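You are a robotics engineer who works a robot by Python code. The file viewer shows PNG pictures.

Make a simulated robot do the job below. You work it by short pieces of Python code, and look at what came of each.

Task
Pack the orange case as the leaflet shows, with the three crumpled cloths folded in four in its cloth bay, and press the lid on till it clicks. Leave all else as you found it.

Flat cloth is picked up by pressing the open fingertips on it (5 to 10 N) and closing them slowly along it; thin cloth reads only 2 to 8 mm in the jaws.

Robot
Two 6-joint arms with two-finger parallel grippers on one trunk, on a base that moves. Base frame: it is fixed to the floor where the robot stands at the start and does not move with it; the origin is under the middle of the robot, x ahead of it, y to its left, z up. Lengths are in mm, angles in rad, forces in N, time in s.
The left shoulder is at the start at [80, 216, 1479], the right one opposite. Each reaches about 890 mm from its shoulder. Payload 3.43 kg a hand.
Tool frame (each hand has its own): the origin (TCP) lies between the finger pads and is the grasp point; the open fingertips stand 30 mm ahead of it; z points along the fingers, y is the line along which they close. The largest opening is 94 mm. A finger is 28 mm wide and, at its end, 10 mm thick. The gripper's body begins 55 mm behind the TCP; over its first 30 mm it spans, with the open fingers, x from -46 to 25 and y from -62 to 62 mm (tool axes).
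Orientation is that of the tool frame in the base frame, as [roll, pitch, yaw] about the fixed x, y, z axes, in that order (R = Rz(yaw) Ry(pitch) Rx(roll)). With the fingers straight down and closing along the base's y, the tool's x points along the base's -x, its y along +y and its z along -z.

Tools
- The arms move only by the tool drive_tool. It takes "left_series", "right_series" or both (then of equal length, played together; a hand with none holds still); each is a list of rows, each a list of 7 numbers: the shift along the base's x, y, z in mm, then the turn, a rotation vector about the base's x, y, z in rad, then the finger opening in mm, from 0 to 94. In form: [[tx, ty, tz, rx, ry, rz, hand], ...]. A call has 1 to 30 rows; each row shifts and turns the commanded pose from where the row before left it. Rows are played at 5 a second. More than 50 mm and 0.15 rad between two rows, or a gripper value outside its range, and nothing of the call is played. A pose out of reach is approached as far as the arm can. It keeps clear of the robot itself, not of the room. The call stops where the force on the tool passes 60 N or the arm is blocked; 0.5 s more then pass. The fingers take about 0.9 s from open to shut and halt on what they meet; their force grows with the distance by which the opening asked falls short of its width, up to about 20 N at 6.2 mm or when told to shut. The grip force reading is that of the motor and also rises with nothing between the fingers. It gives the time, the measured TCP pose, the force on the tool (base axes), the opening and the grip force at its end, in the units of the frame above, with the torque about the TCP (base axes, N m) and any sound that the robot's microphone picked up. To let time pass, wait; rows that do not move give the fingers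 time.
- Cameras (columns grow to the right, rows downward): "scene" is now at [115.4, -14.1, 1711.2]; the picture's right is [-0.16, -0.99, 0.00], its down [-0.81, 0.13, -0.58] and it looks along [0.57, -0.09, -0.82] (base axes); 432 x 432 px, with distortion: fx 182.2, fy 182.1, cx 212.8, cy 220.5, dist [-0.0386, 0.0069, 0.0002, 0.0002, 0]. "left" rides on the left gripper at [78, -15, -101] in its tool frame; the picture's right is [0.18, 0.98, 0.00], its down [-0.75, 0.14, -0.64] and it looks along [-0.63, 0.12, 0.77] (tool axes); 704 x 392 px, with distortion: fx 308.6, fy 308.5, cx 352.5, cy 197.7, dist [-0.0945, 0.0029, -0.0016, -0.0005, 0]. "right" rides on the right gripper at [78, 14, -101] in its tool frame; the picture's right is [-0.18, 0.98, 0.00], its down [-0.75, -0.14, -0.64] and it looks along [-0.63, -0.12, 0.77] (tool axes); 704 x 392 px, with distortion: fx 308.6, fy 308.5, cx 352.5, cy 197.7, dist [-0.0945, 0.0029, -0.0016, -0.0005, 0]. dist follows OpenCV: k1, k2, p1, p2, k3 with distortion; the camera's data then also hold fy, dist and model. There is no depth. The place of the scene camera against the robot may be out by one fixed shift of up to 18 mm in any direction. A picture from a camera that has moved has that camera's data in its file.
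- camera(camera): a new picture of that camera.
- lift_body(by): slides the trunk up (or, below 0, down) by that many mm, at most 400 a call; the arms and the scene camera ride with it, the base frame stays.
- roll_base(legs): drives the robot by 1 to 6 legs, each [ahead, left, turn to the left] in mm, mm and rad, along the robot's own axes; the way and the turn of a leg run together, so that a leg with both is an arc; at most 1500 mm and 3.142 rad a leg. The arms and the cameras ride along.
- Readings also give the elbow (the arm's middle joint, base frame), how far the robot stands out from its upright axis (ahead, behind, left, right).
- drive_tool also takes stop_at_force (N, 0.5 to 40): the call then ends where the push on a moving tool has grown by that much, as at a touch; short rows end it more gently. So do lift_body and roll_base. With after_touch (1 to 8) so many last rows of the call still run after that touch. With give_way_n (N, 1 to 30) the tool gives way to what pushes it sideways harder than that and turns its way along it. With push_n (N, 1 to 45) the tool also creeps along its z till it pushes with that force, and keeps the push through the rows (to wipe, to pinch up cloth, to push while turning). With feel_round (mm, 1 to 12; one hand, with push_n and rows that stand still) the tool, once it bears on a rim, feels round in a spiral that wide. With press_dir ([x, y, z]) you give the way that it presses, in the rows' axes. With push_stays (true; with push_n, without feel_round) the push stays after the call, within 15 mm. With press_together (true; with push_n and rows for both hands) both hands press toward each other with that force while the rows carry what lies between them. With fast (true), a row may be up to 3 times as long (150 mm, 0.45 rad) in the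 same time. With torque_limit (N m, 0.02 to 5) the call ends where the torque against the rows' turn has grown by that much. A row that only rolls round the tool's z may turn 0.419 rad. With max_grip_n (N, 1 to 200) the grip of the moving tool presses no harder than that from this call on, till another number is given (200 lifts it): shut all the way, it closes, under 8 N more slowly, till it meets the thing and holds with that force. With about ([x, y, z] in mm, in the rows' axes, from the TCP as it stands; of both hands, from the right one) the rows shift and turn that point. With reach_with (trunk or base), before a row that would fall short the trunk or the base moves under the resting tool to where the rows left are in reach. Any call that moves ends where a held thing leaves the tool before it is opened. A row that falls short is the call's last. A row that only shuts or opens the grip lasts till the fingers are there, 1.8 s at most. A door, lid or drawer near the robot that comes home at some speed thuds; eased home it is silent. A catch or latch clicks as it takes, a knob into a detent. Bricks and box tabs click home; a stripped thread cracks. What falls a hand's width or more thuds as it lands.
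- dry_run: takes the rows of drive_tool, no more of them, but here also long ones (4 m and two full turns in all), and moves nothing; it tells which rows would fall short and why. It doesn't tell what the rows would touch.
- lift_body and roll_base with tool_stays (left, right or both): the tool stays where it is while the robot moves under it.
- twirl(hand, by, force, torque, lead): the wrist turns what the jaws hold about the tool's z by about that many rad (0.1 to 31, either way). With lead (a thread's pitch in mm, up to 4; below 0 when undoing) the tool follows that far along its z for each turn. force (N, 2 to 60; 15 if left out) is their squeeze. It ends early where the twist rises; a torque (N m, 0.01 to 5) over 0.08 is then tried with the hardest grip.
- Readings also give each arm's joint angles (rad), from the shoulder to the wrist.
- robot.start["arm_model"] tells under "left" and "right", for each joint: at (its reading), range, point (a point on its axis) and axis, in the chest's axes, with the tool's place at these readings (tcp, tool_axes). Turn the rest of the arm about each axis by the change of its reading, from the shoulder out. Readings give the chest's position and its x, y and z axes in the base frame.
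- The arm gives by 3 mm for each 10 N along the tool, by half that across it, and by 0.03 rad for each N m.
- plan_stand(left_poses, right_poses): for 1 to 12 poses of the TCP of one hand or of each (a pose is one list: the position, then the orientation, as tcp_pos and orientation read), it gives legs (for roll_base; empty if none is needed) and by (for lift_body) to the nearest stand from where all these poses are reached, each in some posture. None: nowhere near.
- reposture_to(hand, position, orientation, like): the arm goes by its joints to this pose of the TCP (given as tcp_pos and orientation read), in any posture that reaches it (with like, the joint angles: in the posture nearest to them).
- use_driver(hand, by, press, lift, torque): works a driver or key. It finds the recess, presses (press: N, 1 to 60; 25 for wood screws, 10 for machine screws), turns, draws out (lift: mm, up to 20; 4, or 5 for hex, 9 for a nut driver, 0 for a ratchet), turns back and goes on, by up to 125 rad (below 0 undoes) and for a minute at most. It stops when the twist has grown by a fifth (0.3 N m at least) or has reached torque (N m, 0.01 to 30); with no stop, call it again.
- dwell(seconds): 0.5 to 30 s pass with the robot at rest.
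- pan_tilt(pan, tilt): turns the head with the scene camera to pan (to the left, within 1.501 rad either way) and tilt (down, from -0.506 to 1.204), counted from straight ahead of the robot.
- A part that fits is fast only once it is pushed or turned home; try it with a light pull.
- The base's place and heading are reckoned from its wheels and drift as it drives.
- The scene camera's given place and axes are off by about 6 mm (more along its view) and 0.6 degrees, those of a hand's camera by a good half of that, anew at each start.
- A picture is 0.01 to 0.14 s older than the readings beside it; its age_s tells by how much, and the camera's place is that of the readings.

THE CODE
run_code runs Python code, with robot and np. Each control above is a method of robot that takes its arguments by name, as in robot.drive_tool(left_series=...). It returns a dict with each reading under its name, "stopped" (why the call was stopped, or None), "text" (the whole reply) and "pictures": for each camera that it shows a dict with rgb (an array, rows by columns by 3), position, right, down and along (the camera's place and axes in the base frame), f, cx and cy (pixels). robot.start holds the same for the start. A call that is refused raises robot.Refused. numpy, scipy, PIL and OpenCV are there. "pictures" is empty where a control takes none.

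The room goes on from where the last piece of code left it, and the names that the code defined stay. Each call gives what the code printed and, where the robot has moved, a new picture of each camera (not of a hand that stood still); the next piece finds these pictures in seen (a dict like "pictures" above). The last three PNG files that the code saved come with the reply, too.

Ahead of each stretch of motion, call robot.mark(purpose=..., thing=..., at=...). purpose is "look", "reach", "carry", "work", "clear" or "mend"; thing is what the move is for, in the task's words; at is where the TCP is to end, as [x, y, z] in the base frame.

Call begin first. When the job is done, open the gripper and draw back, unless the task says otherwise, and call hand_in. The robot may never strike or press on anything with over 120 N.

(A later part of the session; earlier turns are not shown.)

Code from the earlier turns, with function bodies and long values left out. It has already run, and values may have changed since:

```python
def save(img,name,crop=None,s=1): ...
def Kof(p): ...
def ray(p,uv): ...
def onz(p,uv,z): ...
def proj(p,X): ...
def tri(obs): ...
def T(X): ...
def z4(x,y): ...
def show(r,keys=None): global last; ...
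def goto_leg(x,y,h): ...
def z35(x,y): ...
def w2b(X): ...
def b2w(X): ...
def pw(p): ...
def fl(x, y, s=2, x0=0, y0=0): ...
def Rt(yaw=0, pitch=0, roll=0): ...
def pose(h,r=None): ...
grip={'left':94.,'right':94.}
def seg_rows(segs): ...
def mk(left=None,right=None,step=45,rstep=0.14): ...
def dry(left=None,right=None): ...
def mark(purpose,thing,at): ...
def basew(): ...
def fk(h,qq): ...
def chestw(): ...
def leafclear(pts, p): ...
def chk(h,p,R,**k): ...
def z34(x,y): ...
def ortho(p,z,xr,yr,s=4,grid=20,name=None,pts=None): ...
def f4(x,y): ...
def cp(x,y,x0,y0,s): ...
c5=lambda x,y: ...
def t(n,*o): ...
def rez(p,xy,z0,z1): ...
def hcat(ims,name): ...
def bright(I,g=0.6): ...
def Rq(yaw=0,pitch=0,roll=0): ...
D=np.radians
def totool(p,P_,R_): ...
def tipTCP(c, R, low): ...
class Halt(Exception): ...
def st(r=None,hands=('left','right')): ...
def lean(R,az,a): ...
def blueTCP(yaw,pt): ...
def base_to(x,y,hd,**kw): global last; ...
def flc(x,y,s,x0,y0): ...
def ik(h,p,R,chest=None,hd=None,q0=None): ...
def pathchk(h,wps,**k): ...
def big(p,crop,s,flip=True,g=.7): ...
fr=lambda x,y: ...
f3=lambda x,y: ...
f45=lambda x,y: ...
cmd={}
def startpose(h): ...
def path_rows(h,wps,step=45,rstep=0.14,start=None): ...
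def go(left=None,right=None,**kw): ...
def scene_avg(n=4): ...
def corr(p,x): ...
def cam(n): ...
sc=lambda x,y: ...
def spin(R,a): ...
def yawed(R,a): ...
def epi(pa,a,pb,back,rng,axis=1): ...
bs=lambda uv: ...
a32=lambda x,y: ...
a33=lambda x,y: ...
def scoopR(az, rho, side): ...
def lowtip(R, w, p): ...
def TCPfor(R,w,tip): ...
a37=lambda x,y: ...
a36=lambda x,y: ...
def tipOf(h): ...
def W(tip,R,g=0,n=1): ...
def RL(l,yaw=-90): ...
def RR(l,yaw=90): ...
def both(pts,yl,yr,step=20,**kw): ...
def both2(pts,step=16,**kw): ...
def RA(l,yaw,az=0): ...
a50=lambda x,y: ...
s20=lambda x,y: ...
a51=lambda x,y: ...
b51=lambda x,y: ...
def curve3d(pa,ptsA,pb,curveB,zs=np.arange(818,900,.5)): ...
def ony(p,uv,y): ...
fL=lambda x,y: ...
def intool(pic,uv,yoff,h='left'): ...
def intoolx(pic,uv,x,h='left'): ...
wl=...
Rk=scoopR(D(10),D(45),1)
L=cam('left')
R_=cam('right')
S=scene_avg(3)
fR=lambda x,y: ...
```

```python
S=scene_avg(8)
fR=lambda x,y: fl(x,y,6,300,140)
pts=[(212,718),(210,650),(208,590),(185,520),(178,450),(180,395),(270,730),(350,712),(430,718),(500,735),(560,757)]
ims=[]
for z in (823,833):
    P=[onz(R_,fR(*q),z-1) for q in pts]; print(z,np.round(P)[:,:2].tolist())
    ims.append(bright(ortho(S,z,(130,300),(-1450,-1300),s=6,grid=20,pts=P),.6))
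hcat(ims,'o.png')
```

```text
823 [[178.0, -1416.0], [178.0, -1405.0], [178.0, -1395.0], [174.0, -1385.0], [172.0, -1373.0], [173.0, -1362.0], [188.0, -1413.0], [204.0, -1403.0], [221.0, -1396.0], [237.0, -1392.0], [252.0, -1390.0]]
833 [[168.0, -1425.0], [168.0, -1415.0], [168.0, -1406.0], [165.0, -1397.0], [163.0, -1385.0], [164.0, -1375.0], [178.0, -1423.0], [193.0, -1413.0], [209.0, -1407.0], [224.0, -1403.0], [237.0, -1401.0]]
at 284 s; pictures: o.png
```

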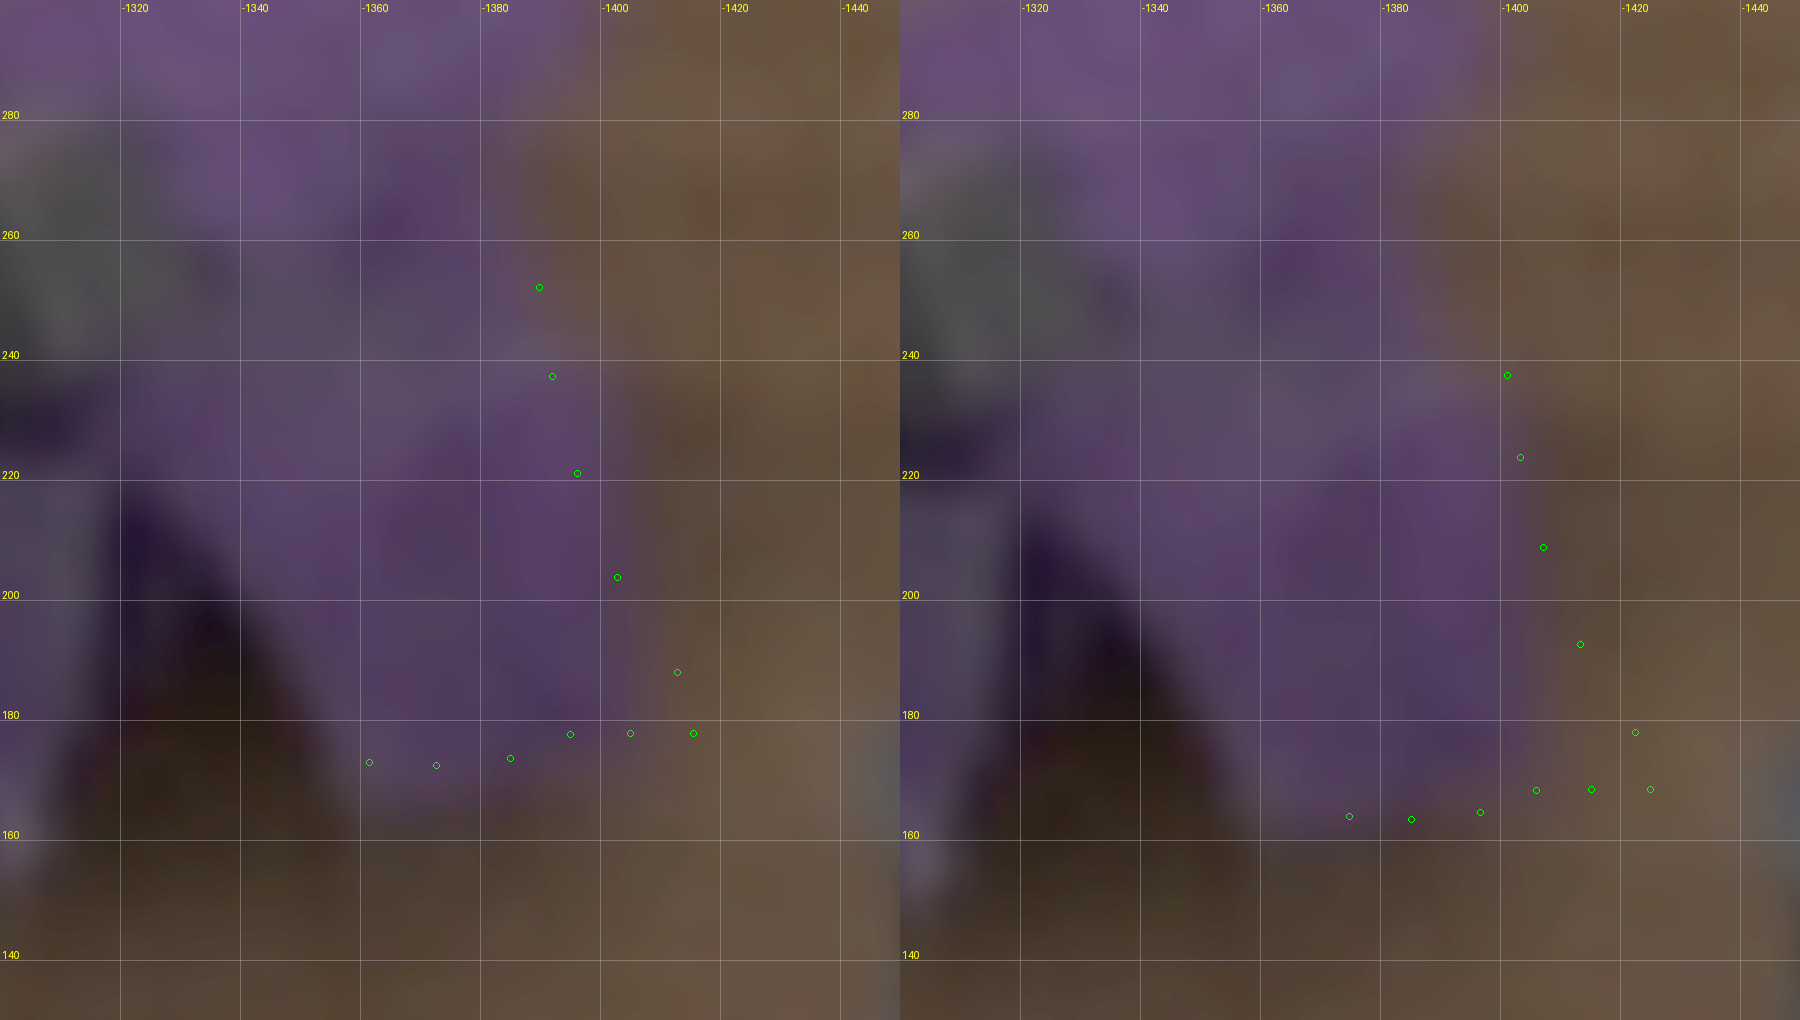

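```python
Rv=Rq(D(94))
mark('mend','purple cloth',[194,-1399,853])
go(right=[([170,-1425,893],Rq(D(97))if False else RR(.35,97),30),([194,-1399,876],Rv,24)],step=25)
R_=cam('right'); hcat([big(R_,(220,140,500,340),5)],'r.png')
```

```text
right [  193.3 -1399.3   876.2] ypr [93.9  0.2  0.1] F [-1.6  1.1  1.6] w 23.9 gf 0.1
at 286 s; pictures: scene, right, r.png
```

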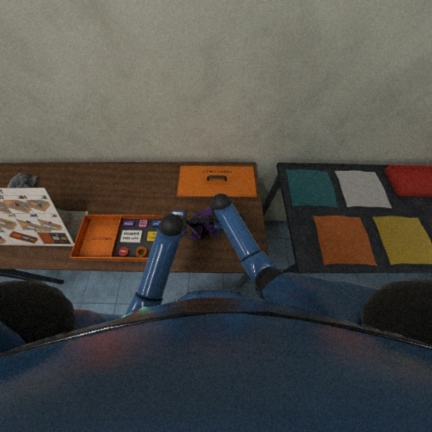

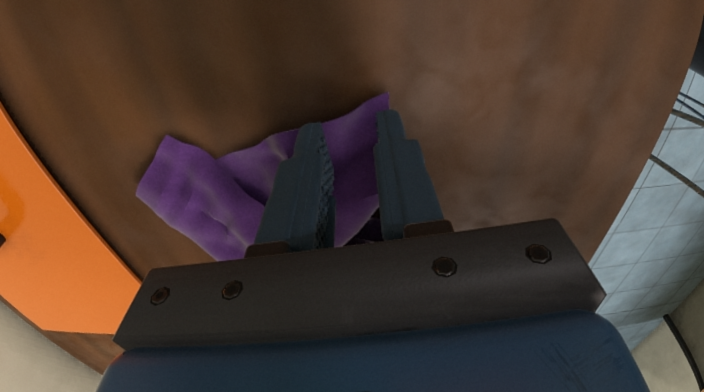

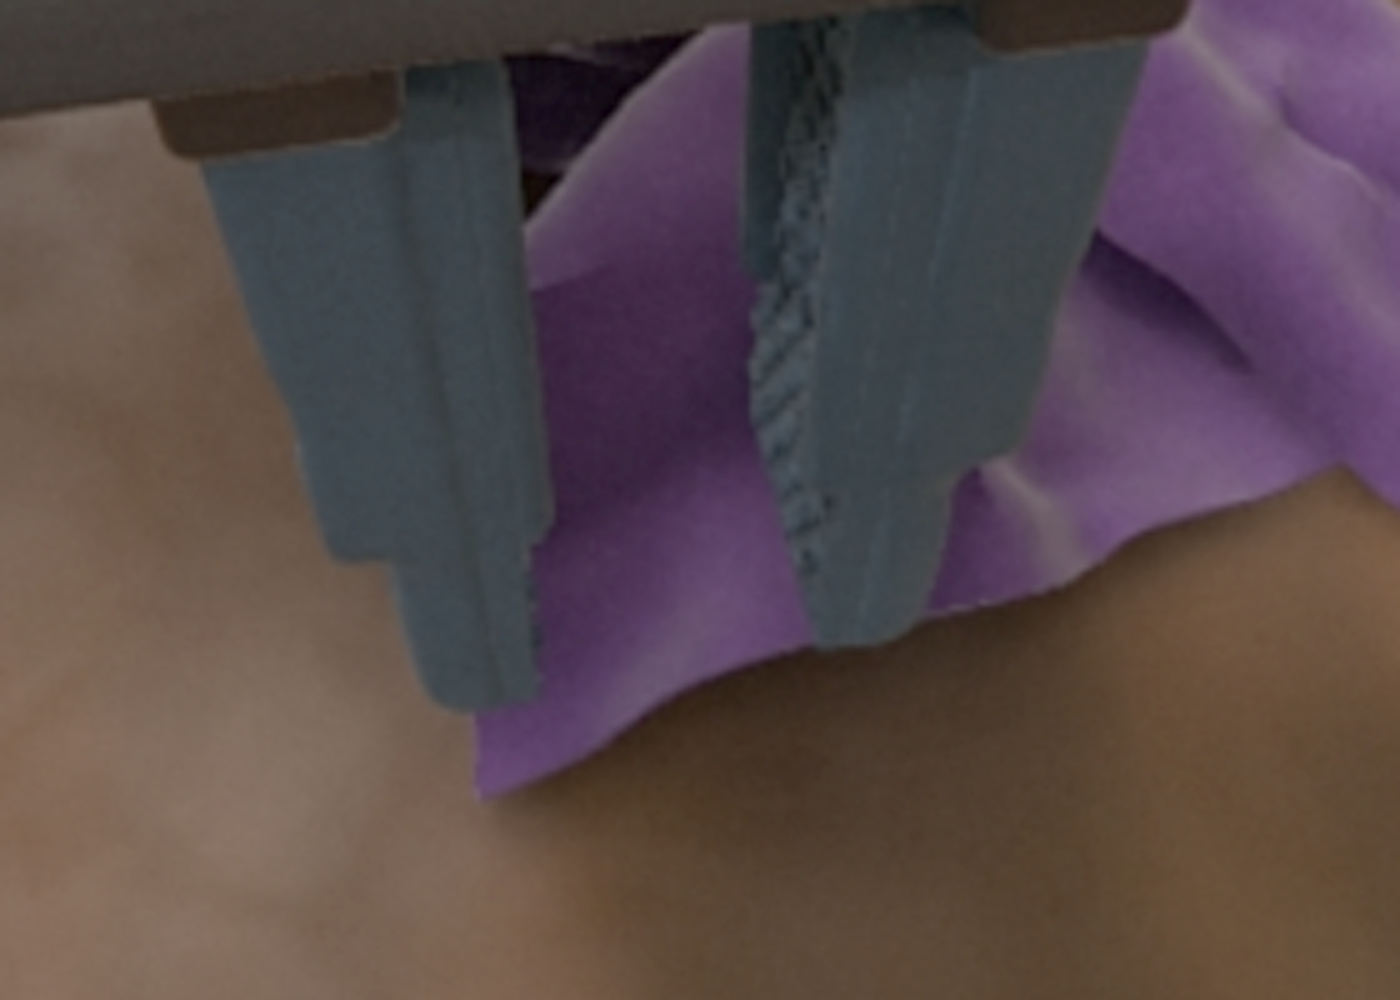

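```python
K=onz(R_,fl(480,798,5,220,140),822); print(K)
p,Rr=pose('right')
for q in [(540,697),(815,645)]: print(np.round(intoolx(R_,fl(*q,5,220,140),14,'right'),1))
for sy in (-1,1):
    q=p+30*Rr[:,2]+14*Rr[:,0]+sy*12*Rr[:,1]; uv=proj(R_,q[None])[0]; print(q,(703-uv[0]-220+.5)*5,(391-uv[1]-140+.5)*5)
```

```text
[  174.3 -1416.6   822. ]
[14.  12.5 37.2]
[ 14.  -14.4  36.2]
[  206.2 -1412.4   846.1] 796.2455377797158 619.9915084613679
[  182.2 -1414.    846.2] 541.2455607731067 663.4681329846893
at 286 s; pictures: none, as the robot has not moved
```

```python
go(right=[([191,-1399.5,860],Rv,24)],quiet=True)
go(right=[([191,-1399.5,848],Rv,24)],step=3,stop_at_force=5)
r=robot.drive_tool(right_series=[[0,0,0,0,0,0,w] for w in (24,19,14,8,0,0)],push_n=7); last=r; grip['right']=0; cmd.pop('right',None); st(r,['right'])
R_=cam('right'); hcat([big(R_,(220,140,500,340),4)],'r.png')
```

```text
t 288.3 stopped: stopped in row 5 (right hand): the force on the tool changed by as much as was asked; the commanded pose now lies on the row's line, as far along as the tool got
  right [  191.8 -1399.    851.4] ypr [93.9  0.2 -0.3] F [-1.9 -0.1  3.7] w 23.9 gf 0.1
  right [  191.4 -1399.1   851.1] ypr [93.9  0.2 -0.2] F [-2.8 -0.6  7. ] w 0.0 gf 8.2
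at 295 s; pictures: scene, right, r.png
```

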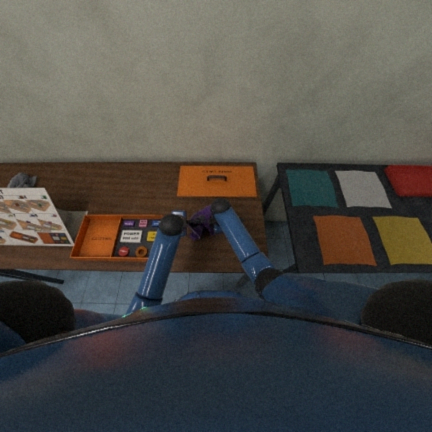

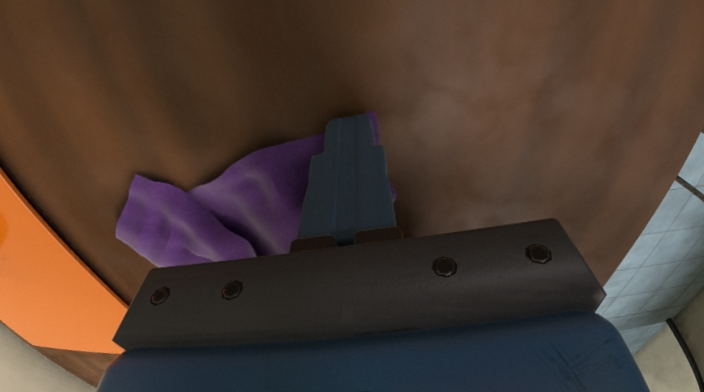

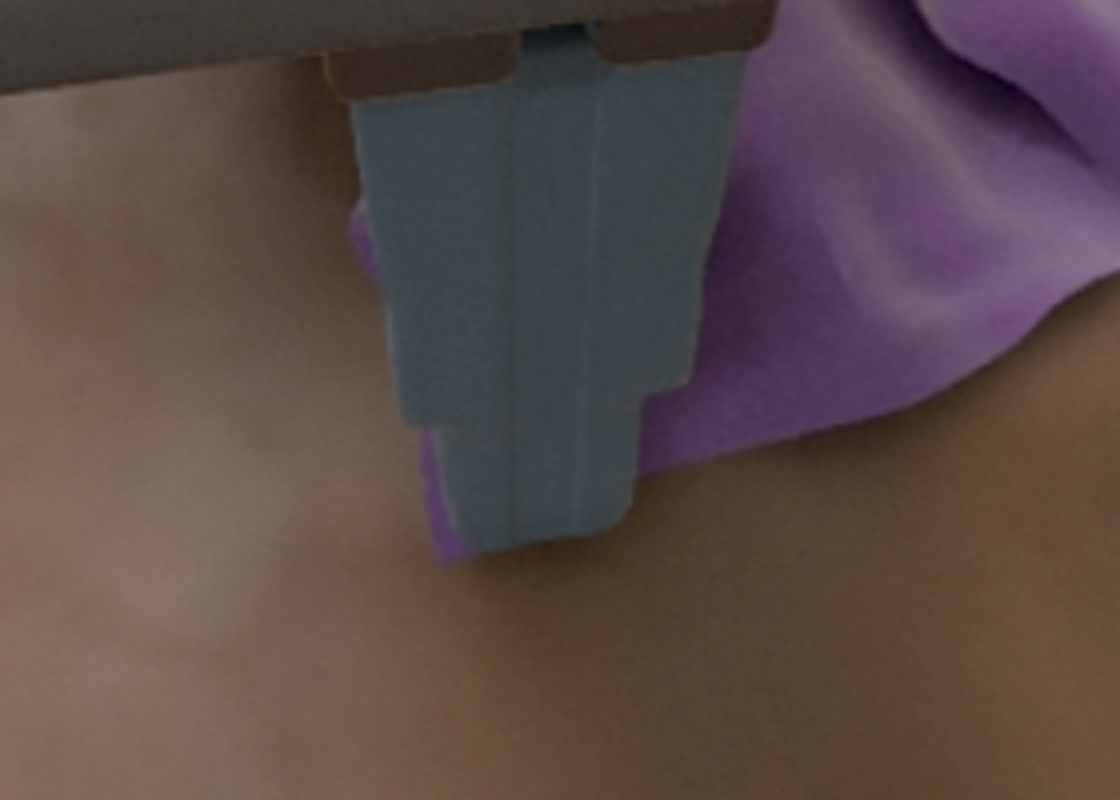

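```python
ortho(scene_avg(6),821.5,(0,420),(-1700,-1540),s=3,grid=20,name='o.png')
wl=[W([190,-1350,925],RA(.55,90,-20)),W([190,-1465,905],RA(.6,85,-40))]
pathchk('left',wl); pathchk('right',[([196,-1379,850],Rv,0),([190,-1500,850],Rv,0),([186,-1620,850],Rv,0)])
```

```text
left [  175.3 -1344.6   950.6] maxerr 0.0 leaf 562 elbowz 1075 [-0.51, -0.14, 0.0, 1.99, -0.08, -1.3, 2.08]
left [  177.  -1454.1   929.8] maxerr 0.0 leaf 590 elbowz 1074 [-0.67, -0.01, 0.0, 1.77, 0.02, -1.16, 2.15]
right [  196. -1379.   850.] maxerr 0.0 leaf 664 elbowz 1095 [-0.51, 0.24, 0.0, 1.32, 0.0, -1.56, -1.13]
right [  190. -1500.   850.] maxerr 0.0 leaf 704 elbowz 1081 [-0.24, 0.09, 0.0, 1.51, 0.0, -1.6, -1.4]
right [  186. -1620.   850.] maxerr 0.0 leaf 825 elbowz 1079 [0.07, 0.05, 0.0, 1.56, 0.0, -1.61, -1.71]
at 295 s; pictures: o.png
```

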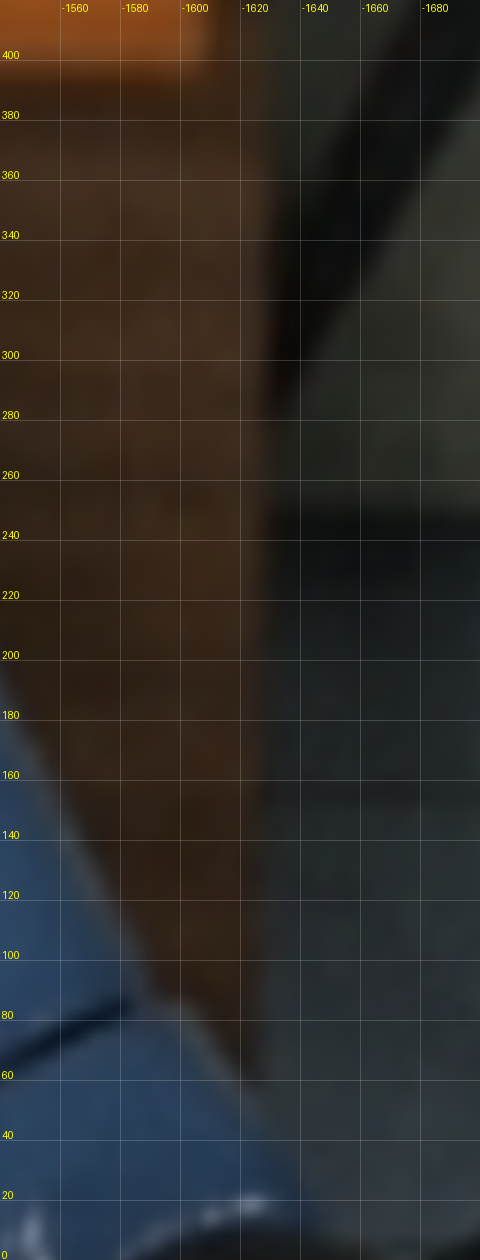

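```python
mark('mend','purple cloth',[190,-1623,850])
go(right=[([193,-1396,860],Rv,0),([198,-1381,860],Rv,0),([198,-1379,853],Rv,0),([198,-1379,850],Rv,0,2)],step=10)
wl=[W([190,-1350,925],RA(.55,90,-20)),W([190,-1468,905],RA(.6,85,-40))]
go(left=wl,right=[([195,-1500,850],Rv,0),([192,-1623,850],Rv,0)],step=16)
R_=cam('right'); L=cam('left'); hcat([big(R_,(170,120,530,392),3)],'r.png')
```

```text
right [  198.  -1378.7   851.5] ypr [93.9 -0.2 -0.3] F [-2.  -0.4  4.4] w 0.0 gf 7.6
  left [  177.1 -1457.4   929. ] ypr [ 79.8 -19.  -29.5] F [-1.1  0.9  1. ] w 1.8 gf 20.5
  right [  193.6 -1622.3   851.4] ypr [93.9  0.2 -0.1] F [-1.8  5.4  4.5] w 0.0 gf 7.7
at 301 s; pictures: scene, right, left, r.png
```

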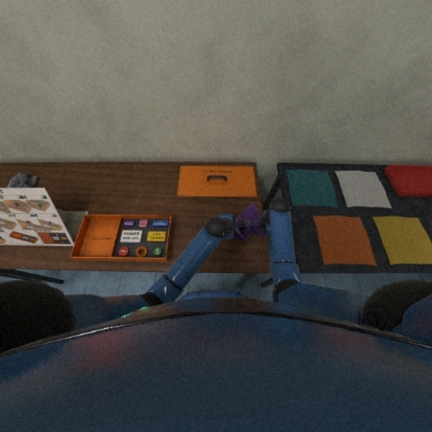

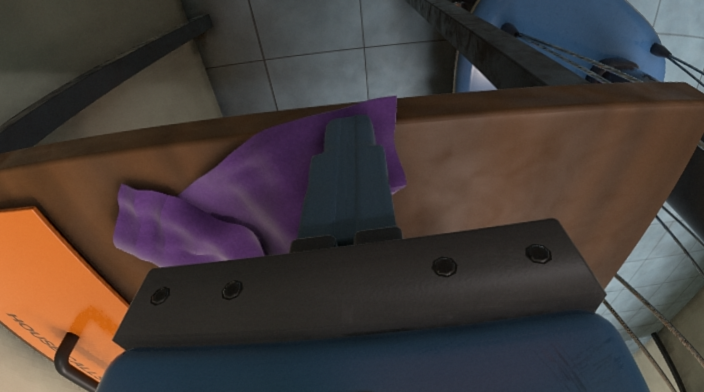

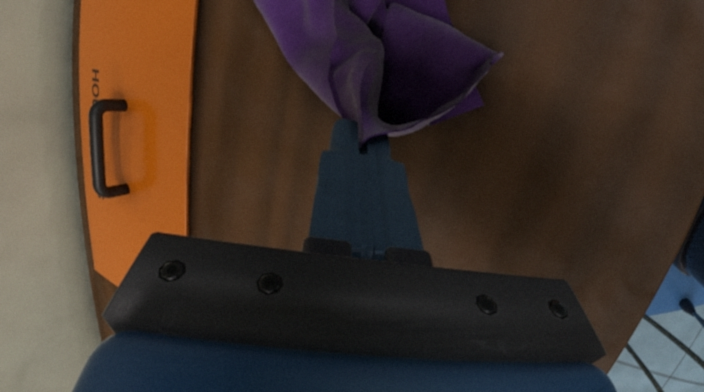

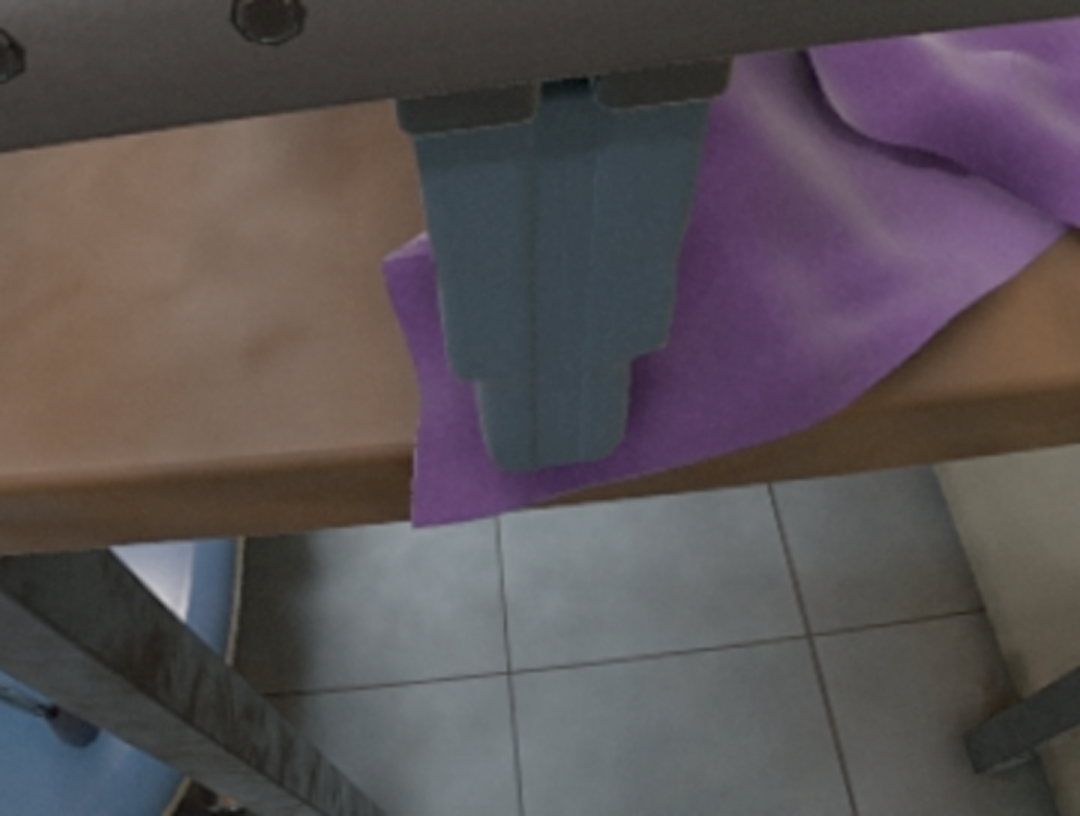

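```python
fR=lambda x,y: fl(x,y,3,170,120)
for q in [(10,490),(200,468),(400,448),(900,405),(1070,390)]: print('edge',np.round(onz(R_,fR(*q),820),1))
for q in [(412,526),(420,400),(385,262),(620,482),(820,420)]: print('cloth',np.round(onz(R_,fR(*q),822),1),np.round(onz(R_,fR(*q),816),1))
print('tip',np.round(onz(R_,fR(545,468),821.5),1))
```

```text
edge [  110.2 -1634.9   820. ]
edge [  140.  -1633.9   820. ]
edge [  171.  -1633.6   820. ]
edge [  251.4 -1635.7   820. ]
edge [  281.4 -1636.9   820. ]
cloth [  172.7 -1647.2   822. ] [  172.1 -1644.8   816. ]
cloth [  174.6 -1626.7   822. ] [  174.1 -1623.3   816. ]
cloth [  169.3 -1598.4   822. ] [  168.6 -1593.7   816. ]
cloth [  203.7 -1643.9   822. ] [  204.6 -1641.3   816. ]
cloth [  236.7 -1637.6   822. ] [  239.1 -1634.7   816. ]
tip [  192.9 -1640.1   821.5]
at 301 s; pictures: none, as the robot has not moved
```

```python
Rk=scoopR(D(15),D(48),1)
go(right=[([192,-1633,850],Rv,0)],step=10,quiet=True)
wr=[([190,-1636,868],Rv,12),(TCPfor(RR(.45,98),30,[165,-1655,845]),RR(.45,98),30),(TCPfor(Rk,36,[155,-1661,818]),Rk,36)]
pathchk('right',wr)
mark('mend','purple cloth',TCPfor(Rk,36,[189,-1650,824]))
go(right=wr,step=18)
R_=cam('right'); hcat([big(R_,(170,120,530,392),3)],'r.png')
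```

```text
right [  191.  -1635.4   869.3] maxerr 0.0 leaf 920 elbowz 1080 [0.12, 0.07, 0.0, 1.6, 0.0, -1.67, -1.75]
right [  166.4 -1652.3   879.8] maxerr 0.0 leaf 925 elbowz 1075 [0.22, -0.24, 0.0, 1.88, 0.11, -1.21, -1.95]
right [  146.1 -1663.    852.8] maxerr 0.0 leaf 940 elbowz 1080 [0.54, -0.35, 0.0, 1.73, 0.76, -0.88, -2.71]
Traceback (most recent call last):
  File "code131", line 6, in <module>
    go(right=wr,step=18)
    ~~^^^^^^^^^^^^^^^^^^
  File "code70", line 19, in go
    try: return _go(left,right,**kw)
                ~~~^^^^^^^^^^^^^^^^^
  File "code32", line 13, in go
    if not tx.startswith('every row is in reach'): raise Halt('DRY: '+tx)
                                                   ^^^^^^^^^^^^^^^^^^^^^^
Halt: DRY: right hand would fall short: row 10 (row 10: the arm would meet the robot's body; short by 7.0 mm and 0.087 rad; the last pose is in reach with the trunk moved by 50.0 mm; with reach_with the robot looks for a place from which the rows are in reach)
at 301 s; pictures: scene, right
```

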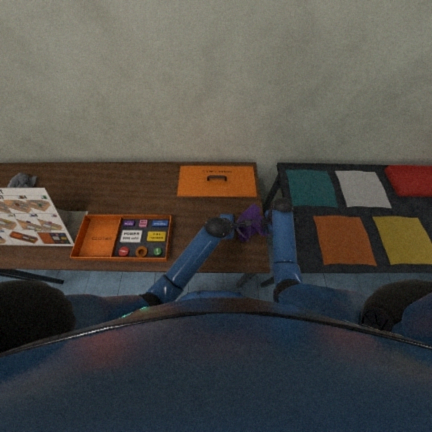

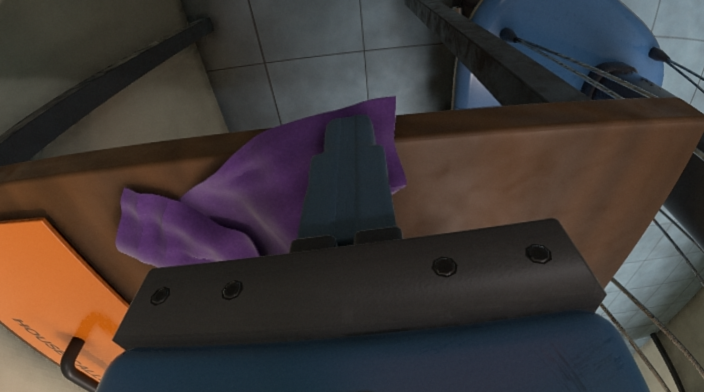

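```python
for az,rho in [(0,48),(0,42),(8,45),(15,42),(8,40)]:
    Rk=scoopR(D(az),D(rho),1)
    wr=[([190,-1636,868],Rv,12),(TCPfor(RR(.45,94),30,[165,-1655,845]),RR(.45,94),30),(TCPfor(Rk,36,[162,-1656,812]),Rk,36),(TCPfor(Rk,36,[189,-1650,806]),Rk,36)]
    rl,rr=mk(None,wr,18,.14); print(az,rho,robot.dry_run(right_series=rr)['text'][:200])
```

```text
0 48 every row is in reach
0 42 every row is in reach
8 45 every row is in reach
15 42 every row is in reach
8 40 every row is in reach
at 301 s; pictures: scene
```

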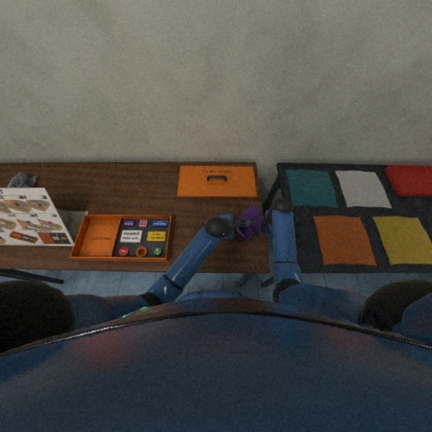

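```python
Rk=scoopR(D(8),D(45),1)
wr=[([190,-1636,868],Rv,12),(TCPfor(RR(.45,94),30,[163,-1655,845]),RR(.45,94),30),(TCPfor(Rk,36,[162,-1656,812]),Rk,36)]
go(right=wr,step=18)
R_=cam('right'); hcat([big(R_,(170,120,530,392),3)],'r.png')
```

```text
right [  154.3 -1656.9   845.2] ypr [ 97.8  -0.3 -45. ] F [-0.2  0.6  2.6] w 36.0 gf 0.1
at 303 s; pictures: scene, right, r.png
```

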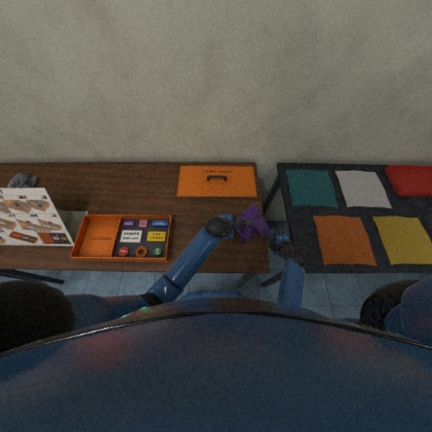

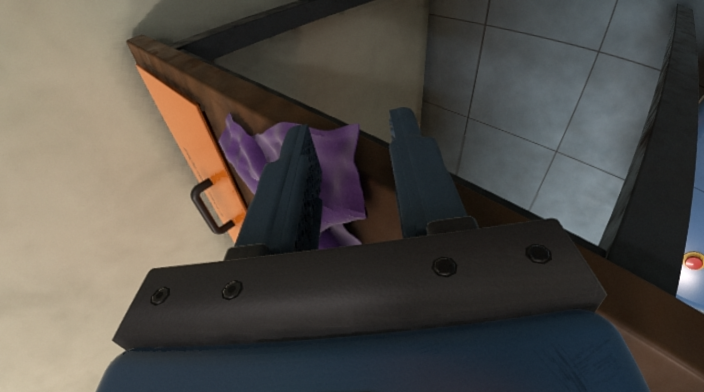

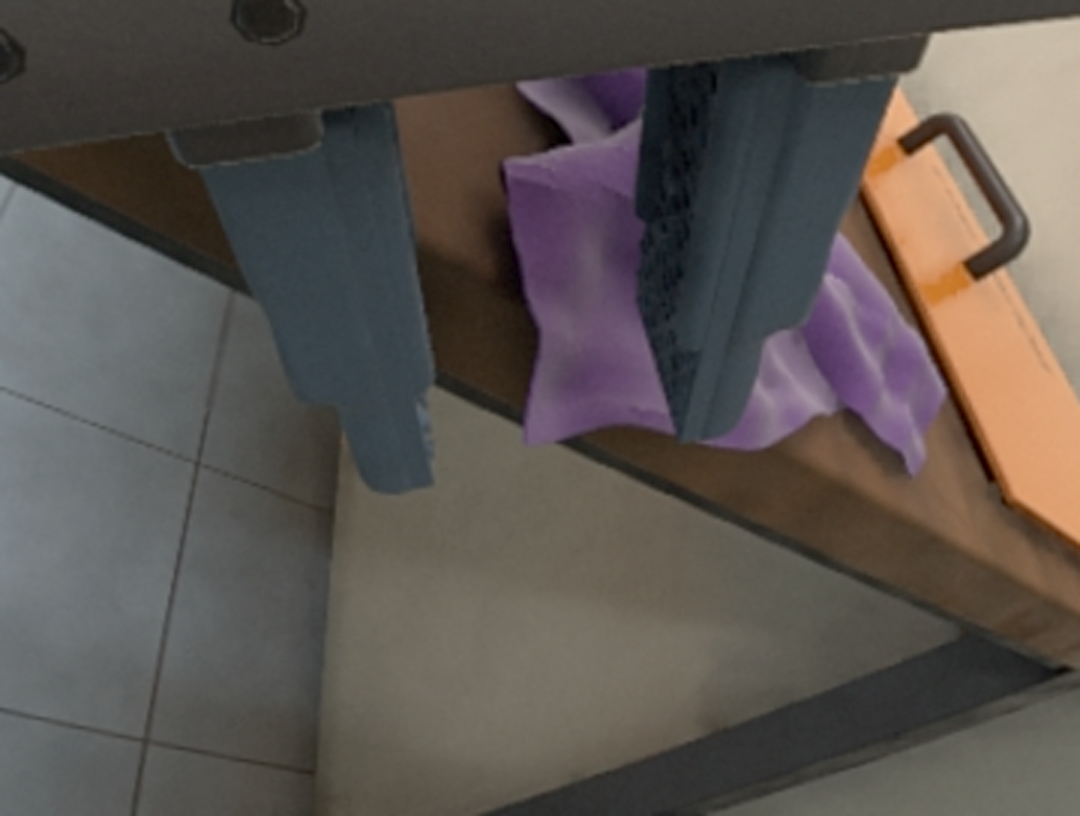

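```python
for q in [(430,240),(500,275),(830,470),(1000,570)]: print('edge',np.round(onz(R_,fR(*q),819),1))
for q in [(527,443),(540,340),(505,165),(610,428),(750,448)]: print('cloth',[np.round(onz(R_,fR(*q),z),0).tolist() for z in (824,820,816,812)])
S=scene_avg(6); bright(ortho(S,822,(100,320),(-1700,-1500),s=4,grid=20),.6).save('o.png')
```

```text
edge [  156.7 -1633.8   819. ]
edge [  173.  -1632.6   819. ]
edge [  282.5 -1634.7   819. ]
edge [  381.4 -1636.8   819. ]
cloth [[171.0, -1671.0, 824.0], [175.0, -1667.0, 820.0], [179.0, -1663.0, 816.0], [184.0, -1660.0, 812.0]]
cloth [[176.0, -1649.0, 824.0], [181.0, -1644.0, 820.0], [185.0, -1640.0, 816.0], [190.0, -1635.0, 812.0]]
cloth [[171.0, -1608.0, 824.0], [176.0, -1601.0, 820.0], [180.0, -1595.0, 816.0], [184.0, -1588.0, 812.0]]
cloth [[191.0, -1660.0, 824.0], [197.0, -1656.0, 820.0], [202.0, -1652.0, 816.0], [207.0, -1648.0, 812.0]]
cloth [[237.0, -1647.0, 824.0], [244.0, -1643.0, 820.0], [251.0, -1638.0, 816.0], [259.0, -1633.0, 812.0]]
at 303 s; pictures: o.png
```

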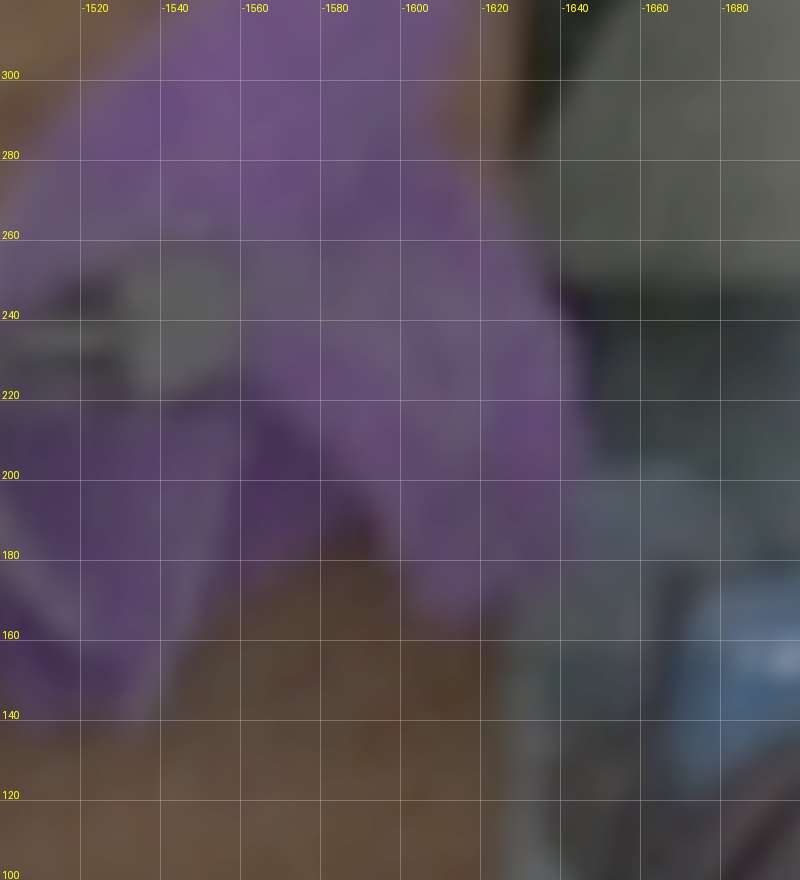

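```python
Rk2=scoopR(D(8),D(47),1)
go(right=[(TCPfor(Rk,42,[174,-1654,802]),Rk,42),(TCPfor(Rk,42,[198,-1651,802]),Rk,42),(TCPfor(Rk2,36,[199,-1650,820]),Rk2,36)],step=10)
R_=cam('right'); hcat([big(R_,(220,140,500,340),4)],'r.png')
```

```text
right [  189.1 -1651.8   853.5] ypr [ 98.2  -0.1 -46.8] F [-0.3 -0.2 -0.7] w 36.0 gf 0.0
at 305 s; pictures: scene, right, r.png
```

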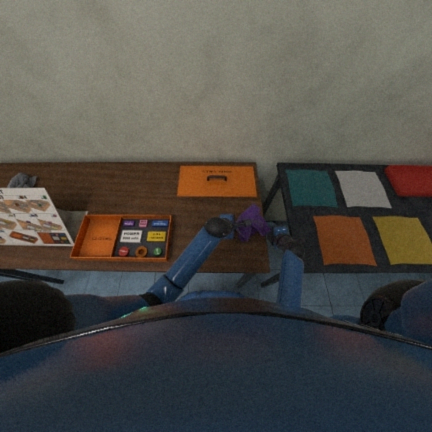

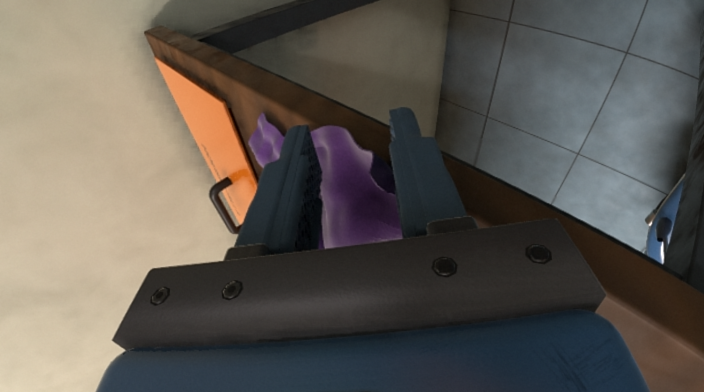

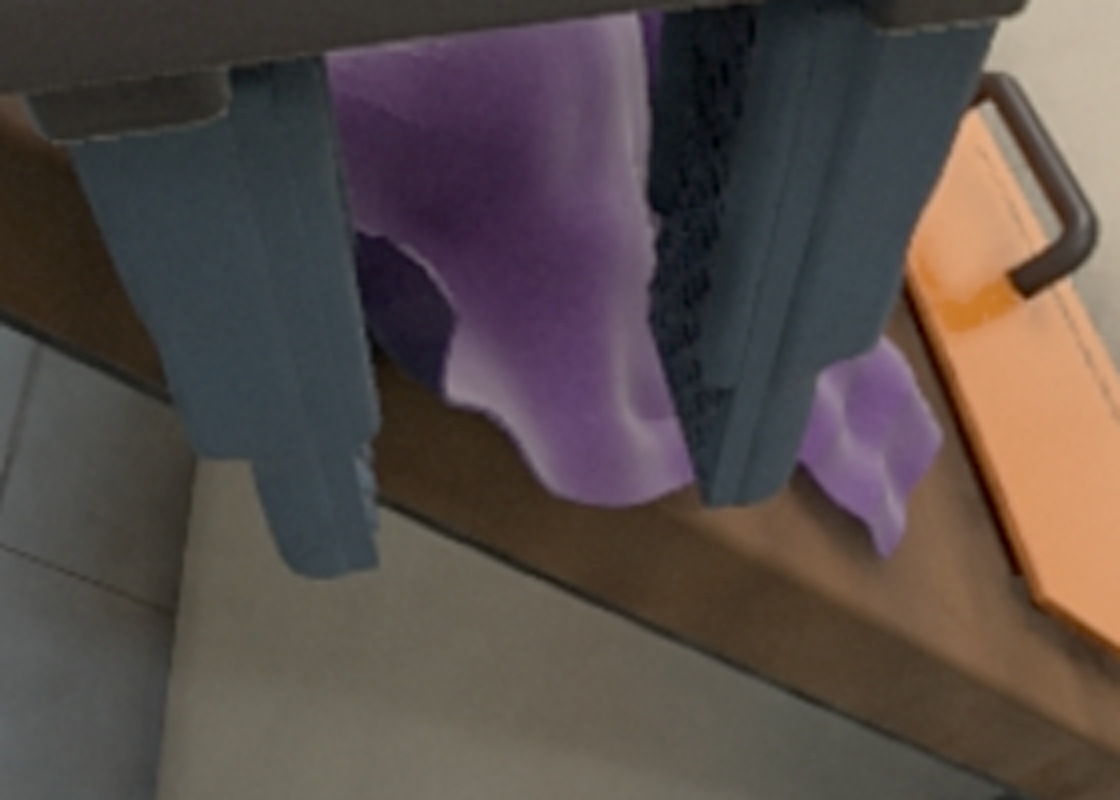

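```python
fR=lambda x,y: fl(x,y,4,220,140)
p,Rr=pose('right')
for q in [(445,400),(455,320),(420,260),(360,232),(490,412),(600,505)]: print(q,[np.round(onz(R_,fR(*q),z),0).tolist() for z in (845,838,830,822)], np.round(intoolx(R_,fR(*q),0,'right')),np.round(intoolx(R_,fR(*q),-14,'right')))
S=scene_avg(6); bright(ortho(S,830,(100,320),(-1700,-1500),s=4,grid=20),.6).save('o.png')
```

```text
(445, 400) [[186.0, -1667.0, 845.0], [193.0, -1659.0, 838.0], [201.0, -1651.0, 830.0], [209.0, -1642.0, 822.0]] [ 0.  9. 26.] [-14.   8.  49.]
(455, 320) [[188.0, -1656.0, 845.0], [195.0, -1647.0, 838.0], [204.0, -1637.0, 830.0], [212.0, -1627.0, 822.0]] [ 0.  7. 10.] [-14.   6.  30.]
(420, 260) [[183.0, -1650.0, 845.0], [190.0, -1641.0, 838.0], [198.0, -1630.0, 830.0], [206.0, -1619.0, 822.0]] [ 0. 10. -1.] [-14.   9.  17.]
(360, 232) [[175.0, -1651.0, 845.0], [181.0, -1642.0, 838.0], [188.0, -1632.0, 830.0], [195.0, -1621.0, 822.0]] [ 0. 16. -7.] [-14.  16.  10.]
(490, 412) [[192.0, -1665.0, 845.0], [200.0, -1658.0, 838.0], [209.0, -1649.0, 830.0], [218.0, -1640.0, 822.0]] [ 0.  3. 30.] [-14.   2.  54.]
(600, 505) [[208.0, -1670.0, 845.0], [218.0, -1663.0, 838.0], [228.0, -1654.0, 830.0], [239.0, -1646.0, 822.0]] [  0. -12.  61.] [-14. -16.  90.]
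at 305 s; pictures: o.png
```

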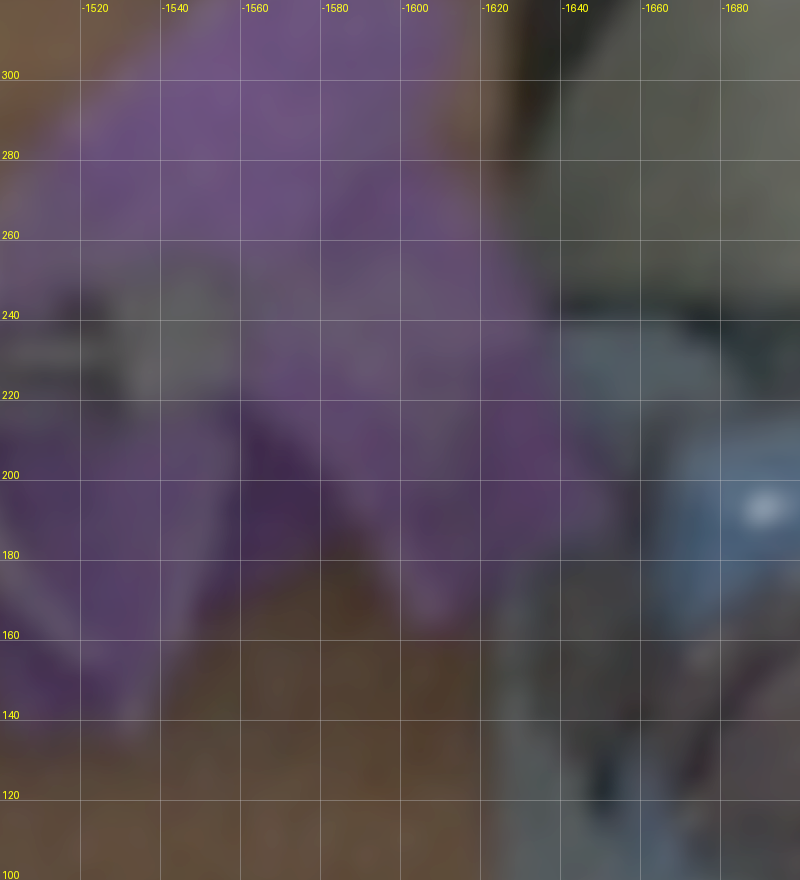

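```python
p0,_=startpose('right'); p1=p0+4*Rk2[:,2]+np.array([0,2,-3.])
go(right=[(p0+2*Rk2[:,2],Rk2,18),(p1,Rk2,0),(p1,Rk2,0,3)])
R_=cam('right'); hcat([big(R_,(220,140,500,340),4)],'r.png')
```

```text
right [  192.4 -1649.2   847.2] ypr [ 98.    0.2 -47.1] F [-1.1 -1.2  1.7] w 1.8 gf 20.8
at 306 s; pictures: scene, right, r.png
```

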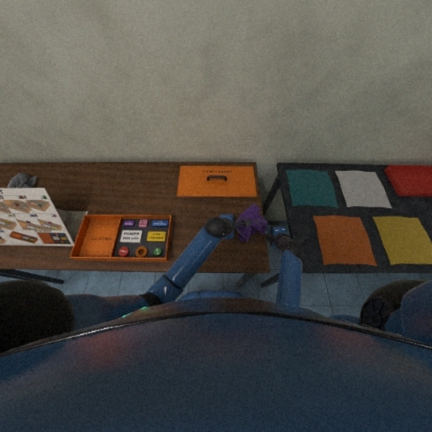

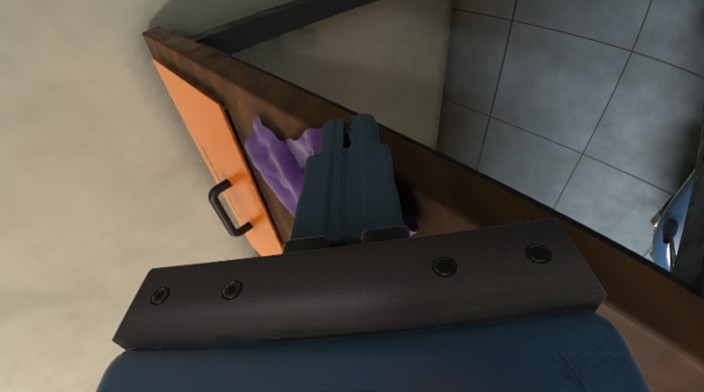

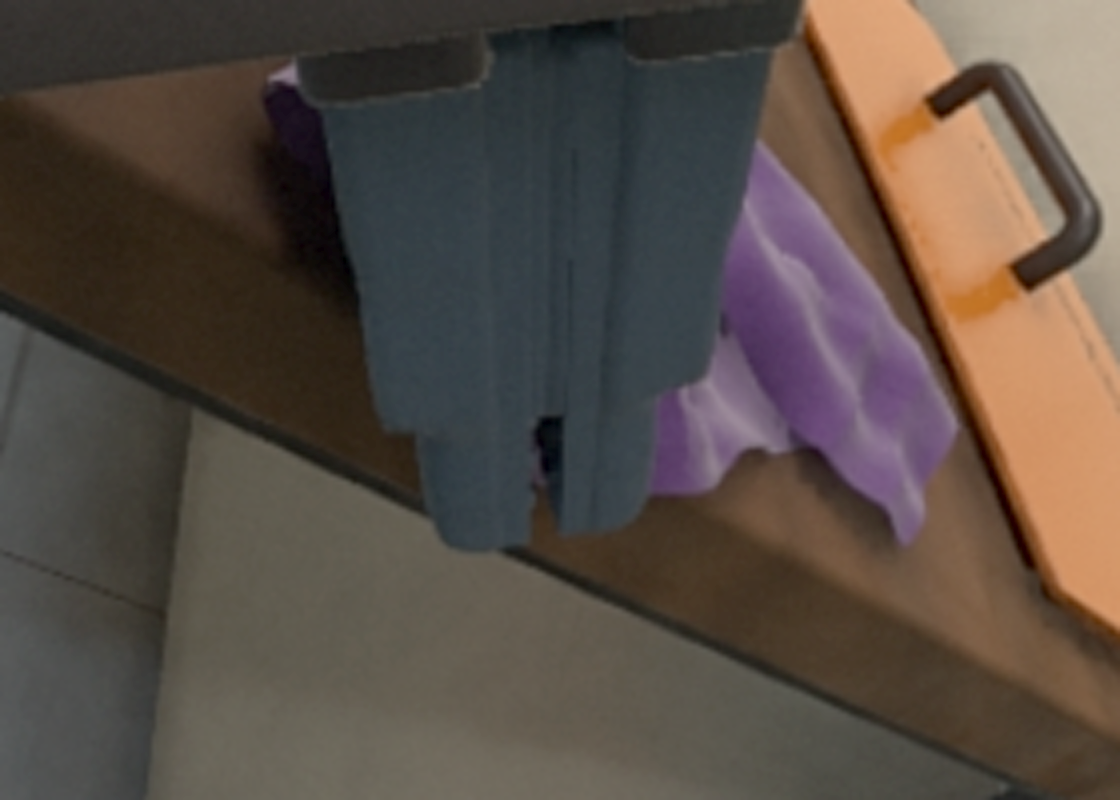

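```python
def both3(pts,step=16,lside=90,**kw):
    # (x,dx,yl,yr,z,lean,yaw)
    wl=[W([x+dx,yl,z],RA(l,lside+yw)) for x,dx,yl,yr,z,l,yw in pts]; wr=[W([x-dx,yr,z],RA(l,90+yw)) for x,dx,yl,yr,z,l,yw in pts]
    return go(left=wl,right=wr,step=step,**kw)
mark('work','purple cloth',[160,-1652,1135])
wl=[W([192,-1455,925],RA(.58,88,-25)),W([190,-1440,1000],RA(.55,90,-8)),W([178,-1432,1110],RA(.55,90))]
wr=[W([208,-1648,880],RA(.72,95,4)),W([190,-1650,1000],RA(.55,90)),W([178,-1652,1110],RA(.55,90))]
go(left=wl,right=wr,step=25)
L=cam('left'); R_=cam('right'); S=scene_avg(4)
hcat([big(S,(190,170,330,280),7,flip=False)],'s.png')
```

```text
left [  163.4 -1432.5  1135.7] ypr [ 90.2  -0.3 -31.1] F [-1.   0.9 -0.4] w 1.8 gf 20.2
  right [  162.7 -1652.3  1136.1] ypr [ 90.2  -0.  -31.6] F [-0.1 -0.3 -1.7] w 1.8 gf 19.6
at 310 s; pictures: scene, right, left, s.png
```

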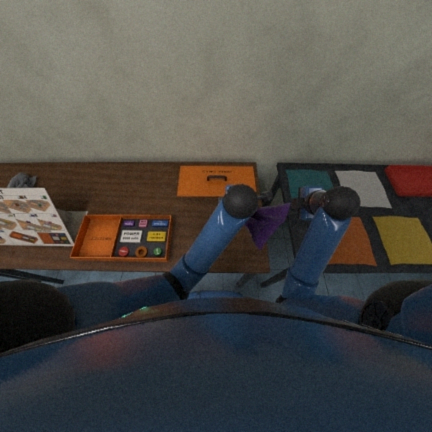

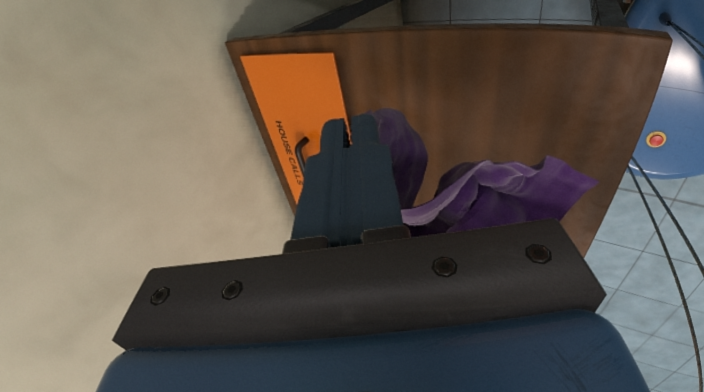

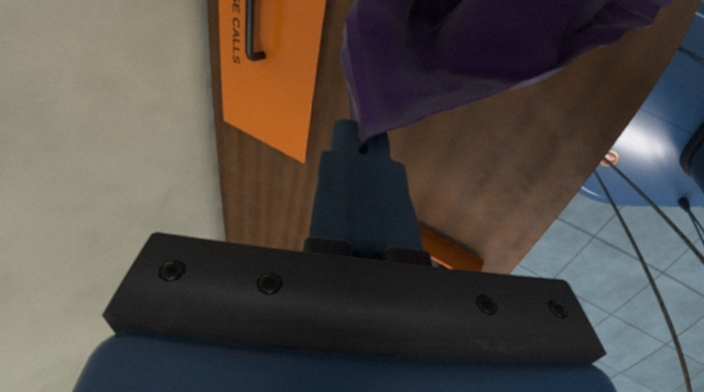

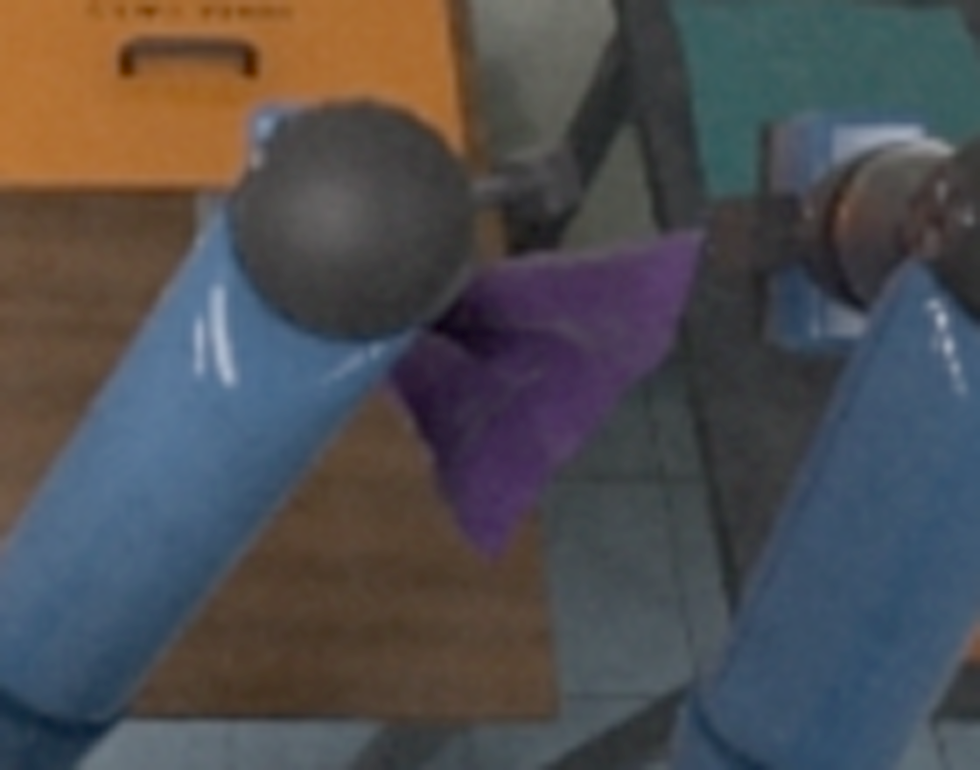

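```python
hcat([big(R_,(80,130,380,310),5,g=.55)],'r.png'); hcat([big(L,(0,220,400,392),4,g=.5)],'l.png')
S=scene_avg(10); hcat([big(S,(230,190,300,260),14,flip=False,g=.55)],'s.png')
```

```text
at 310 s; pictures: r.png, l.png, s.png
```

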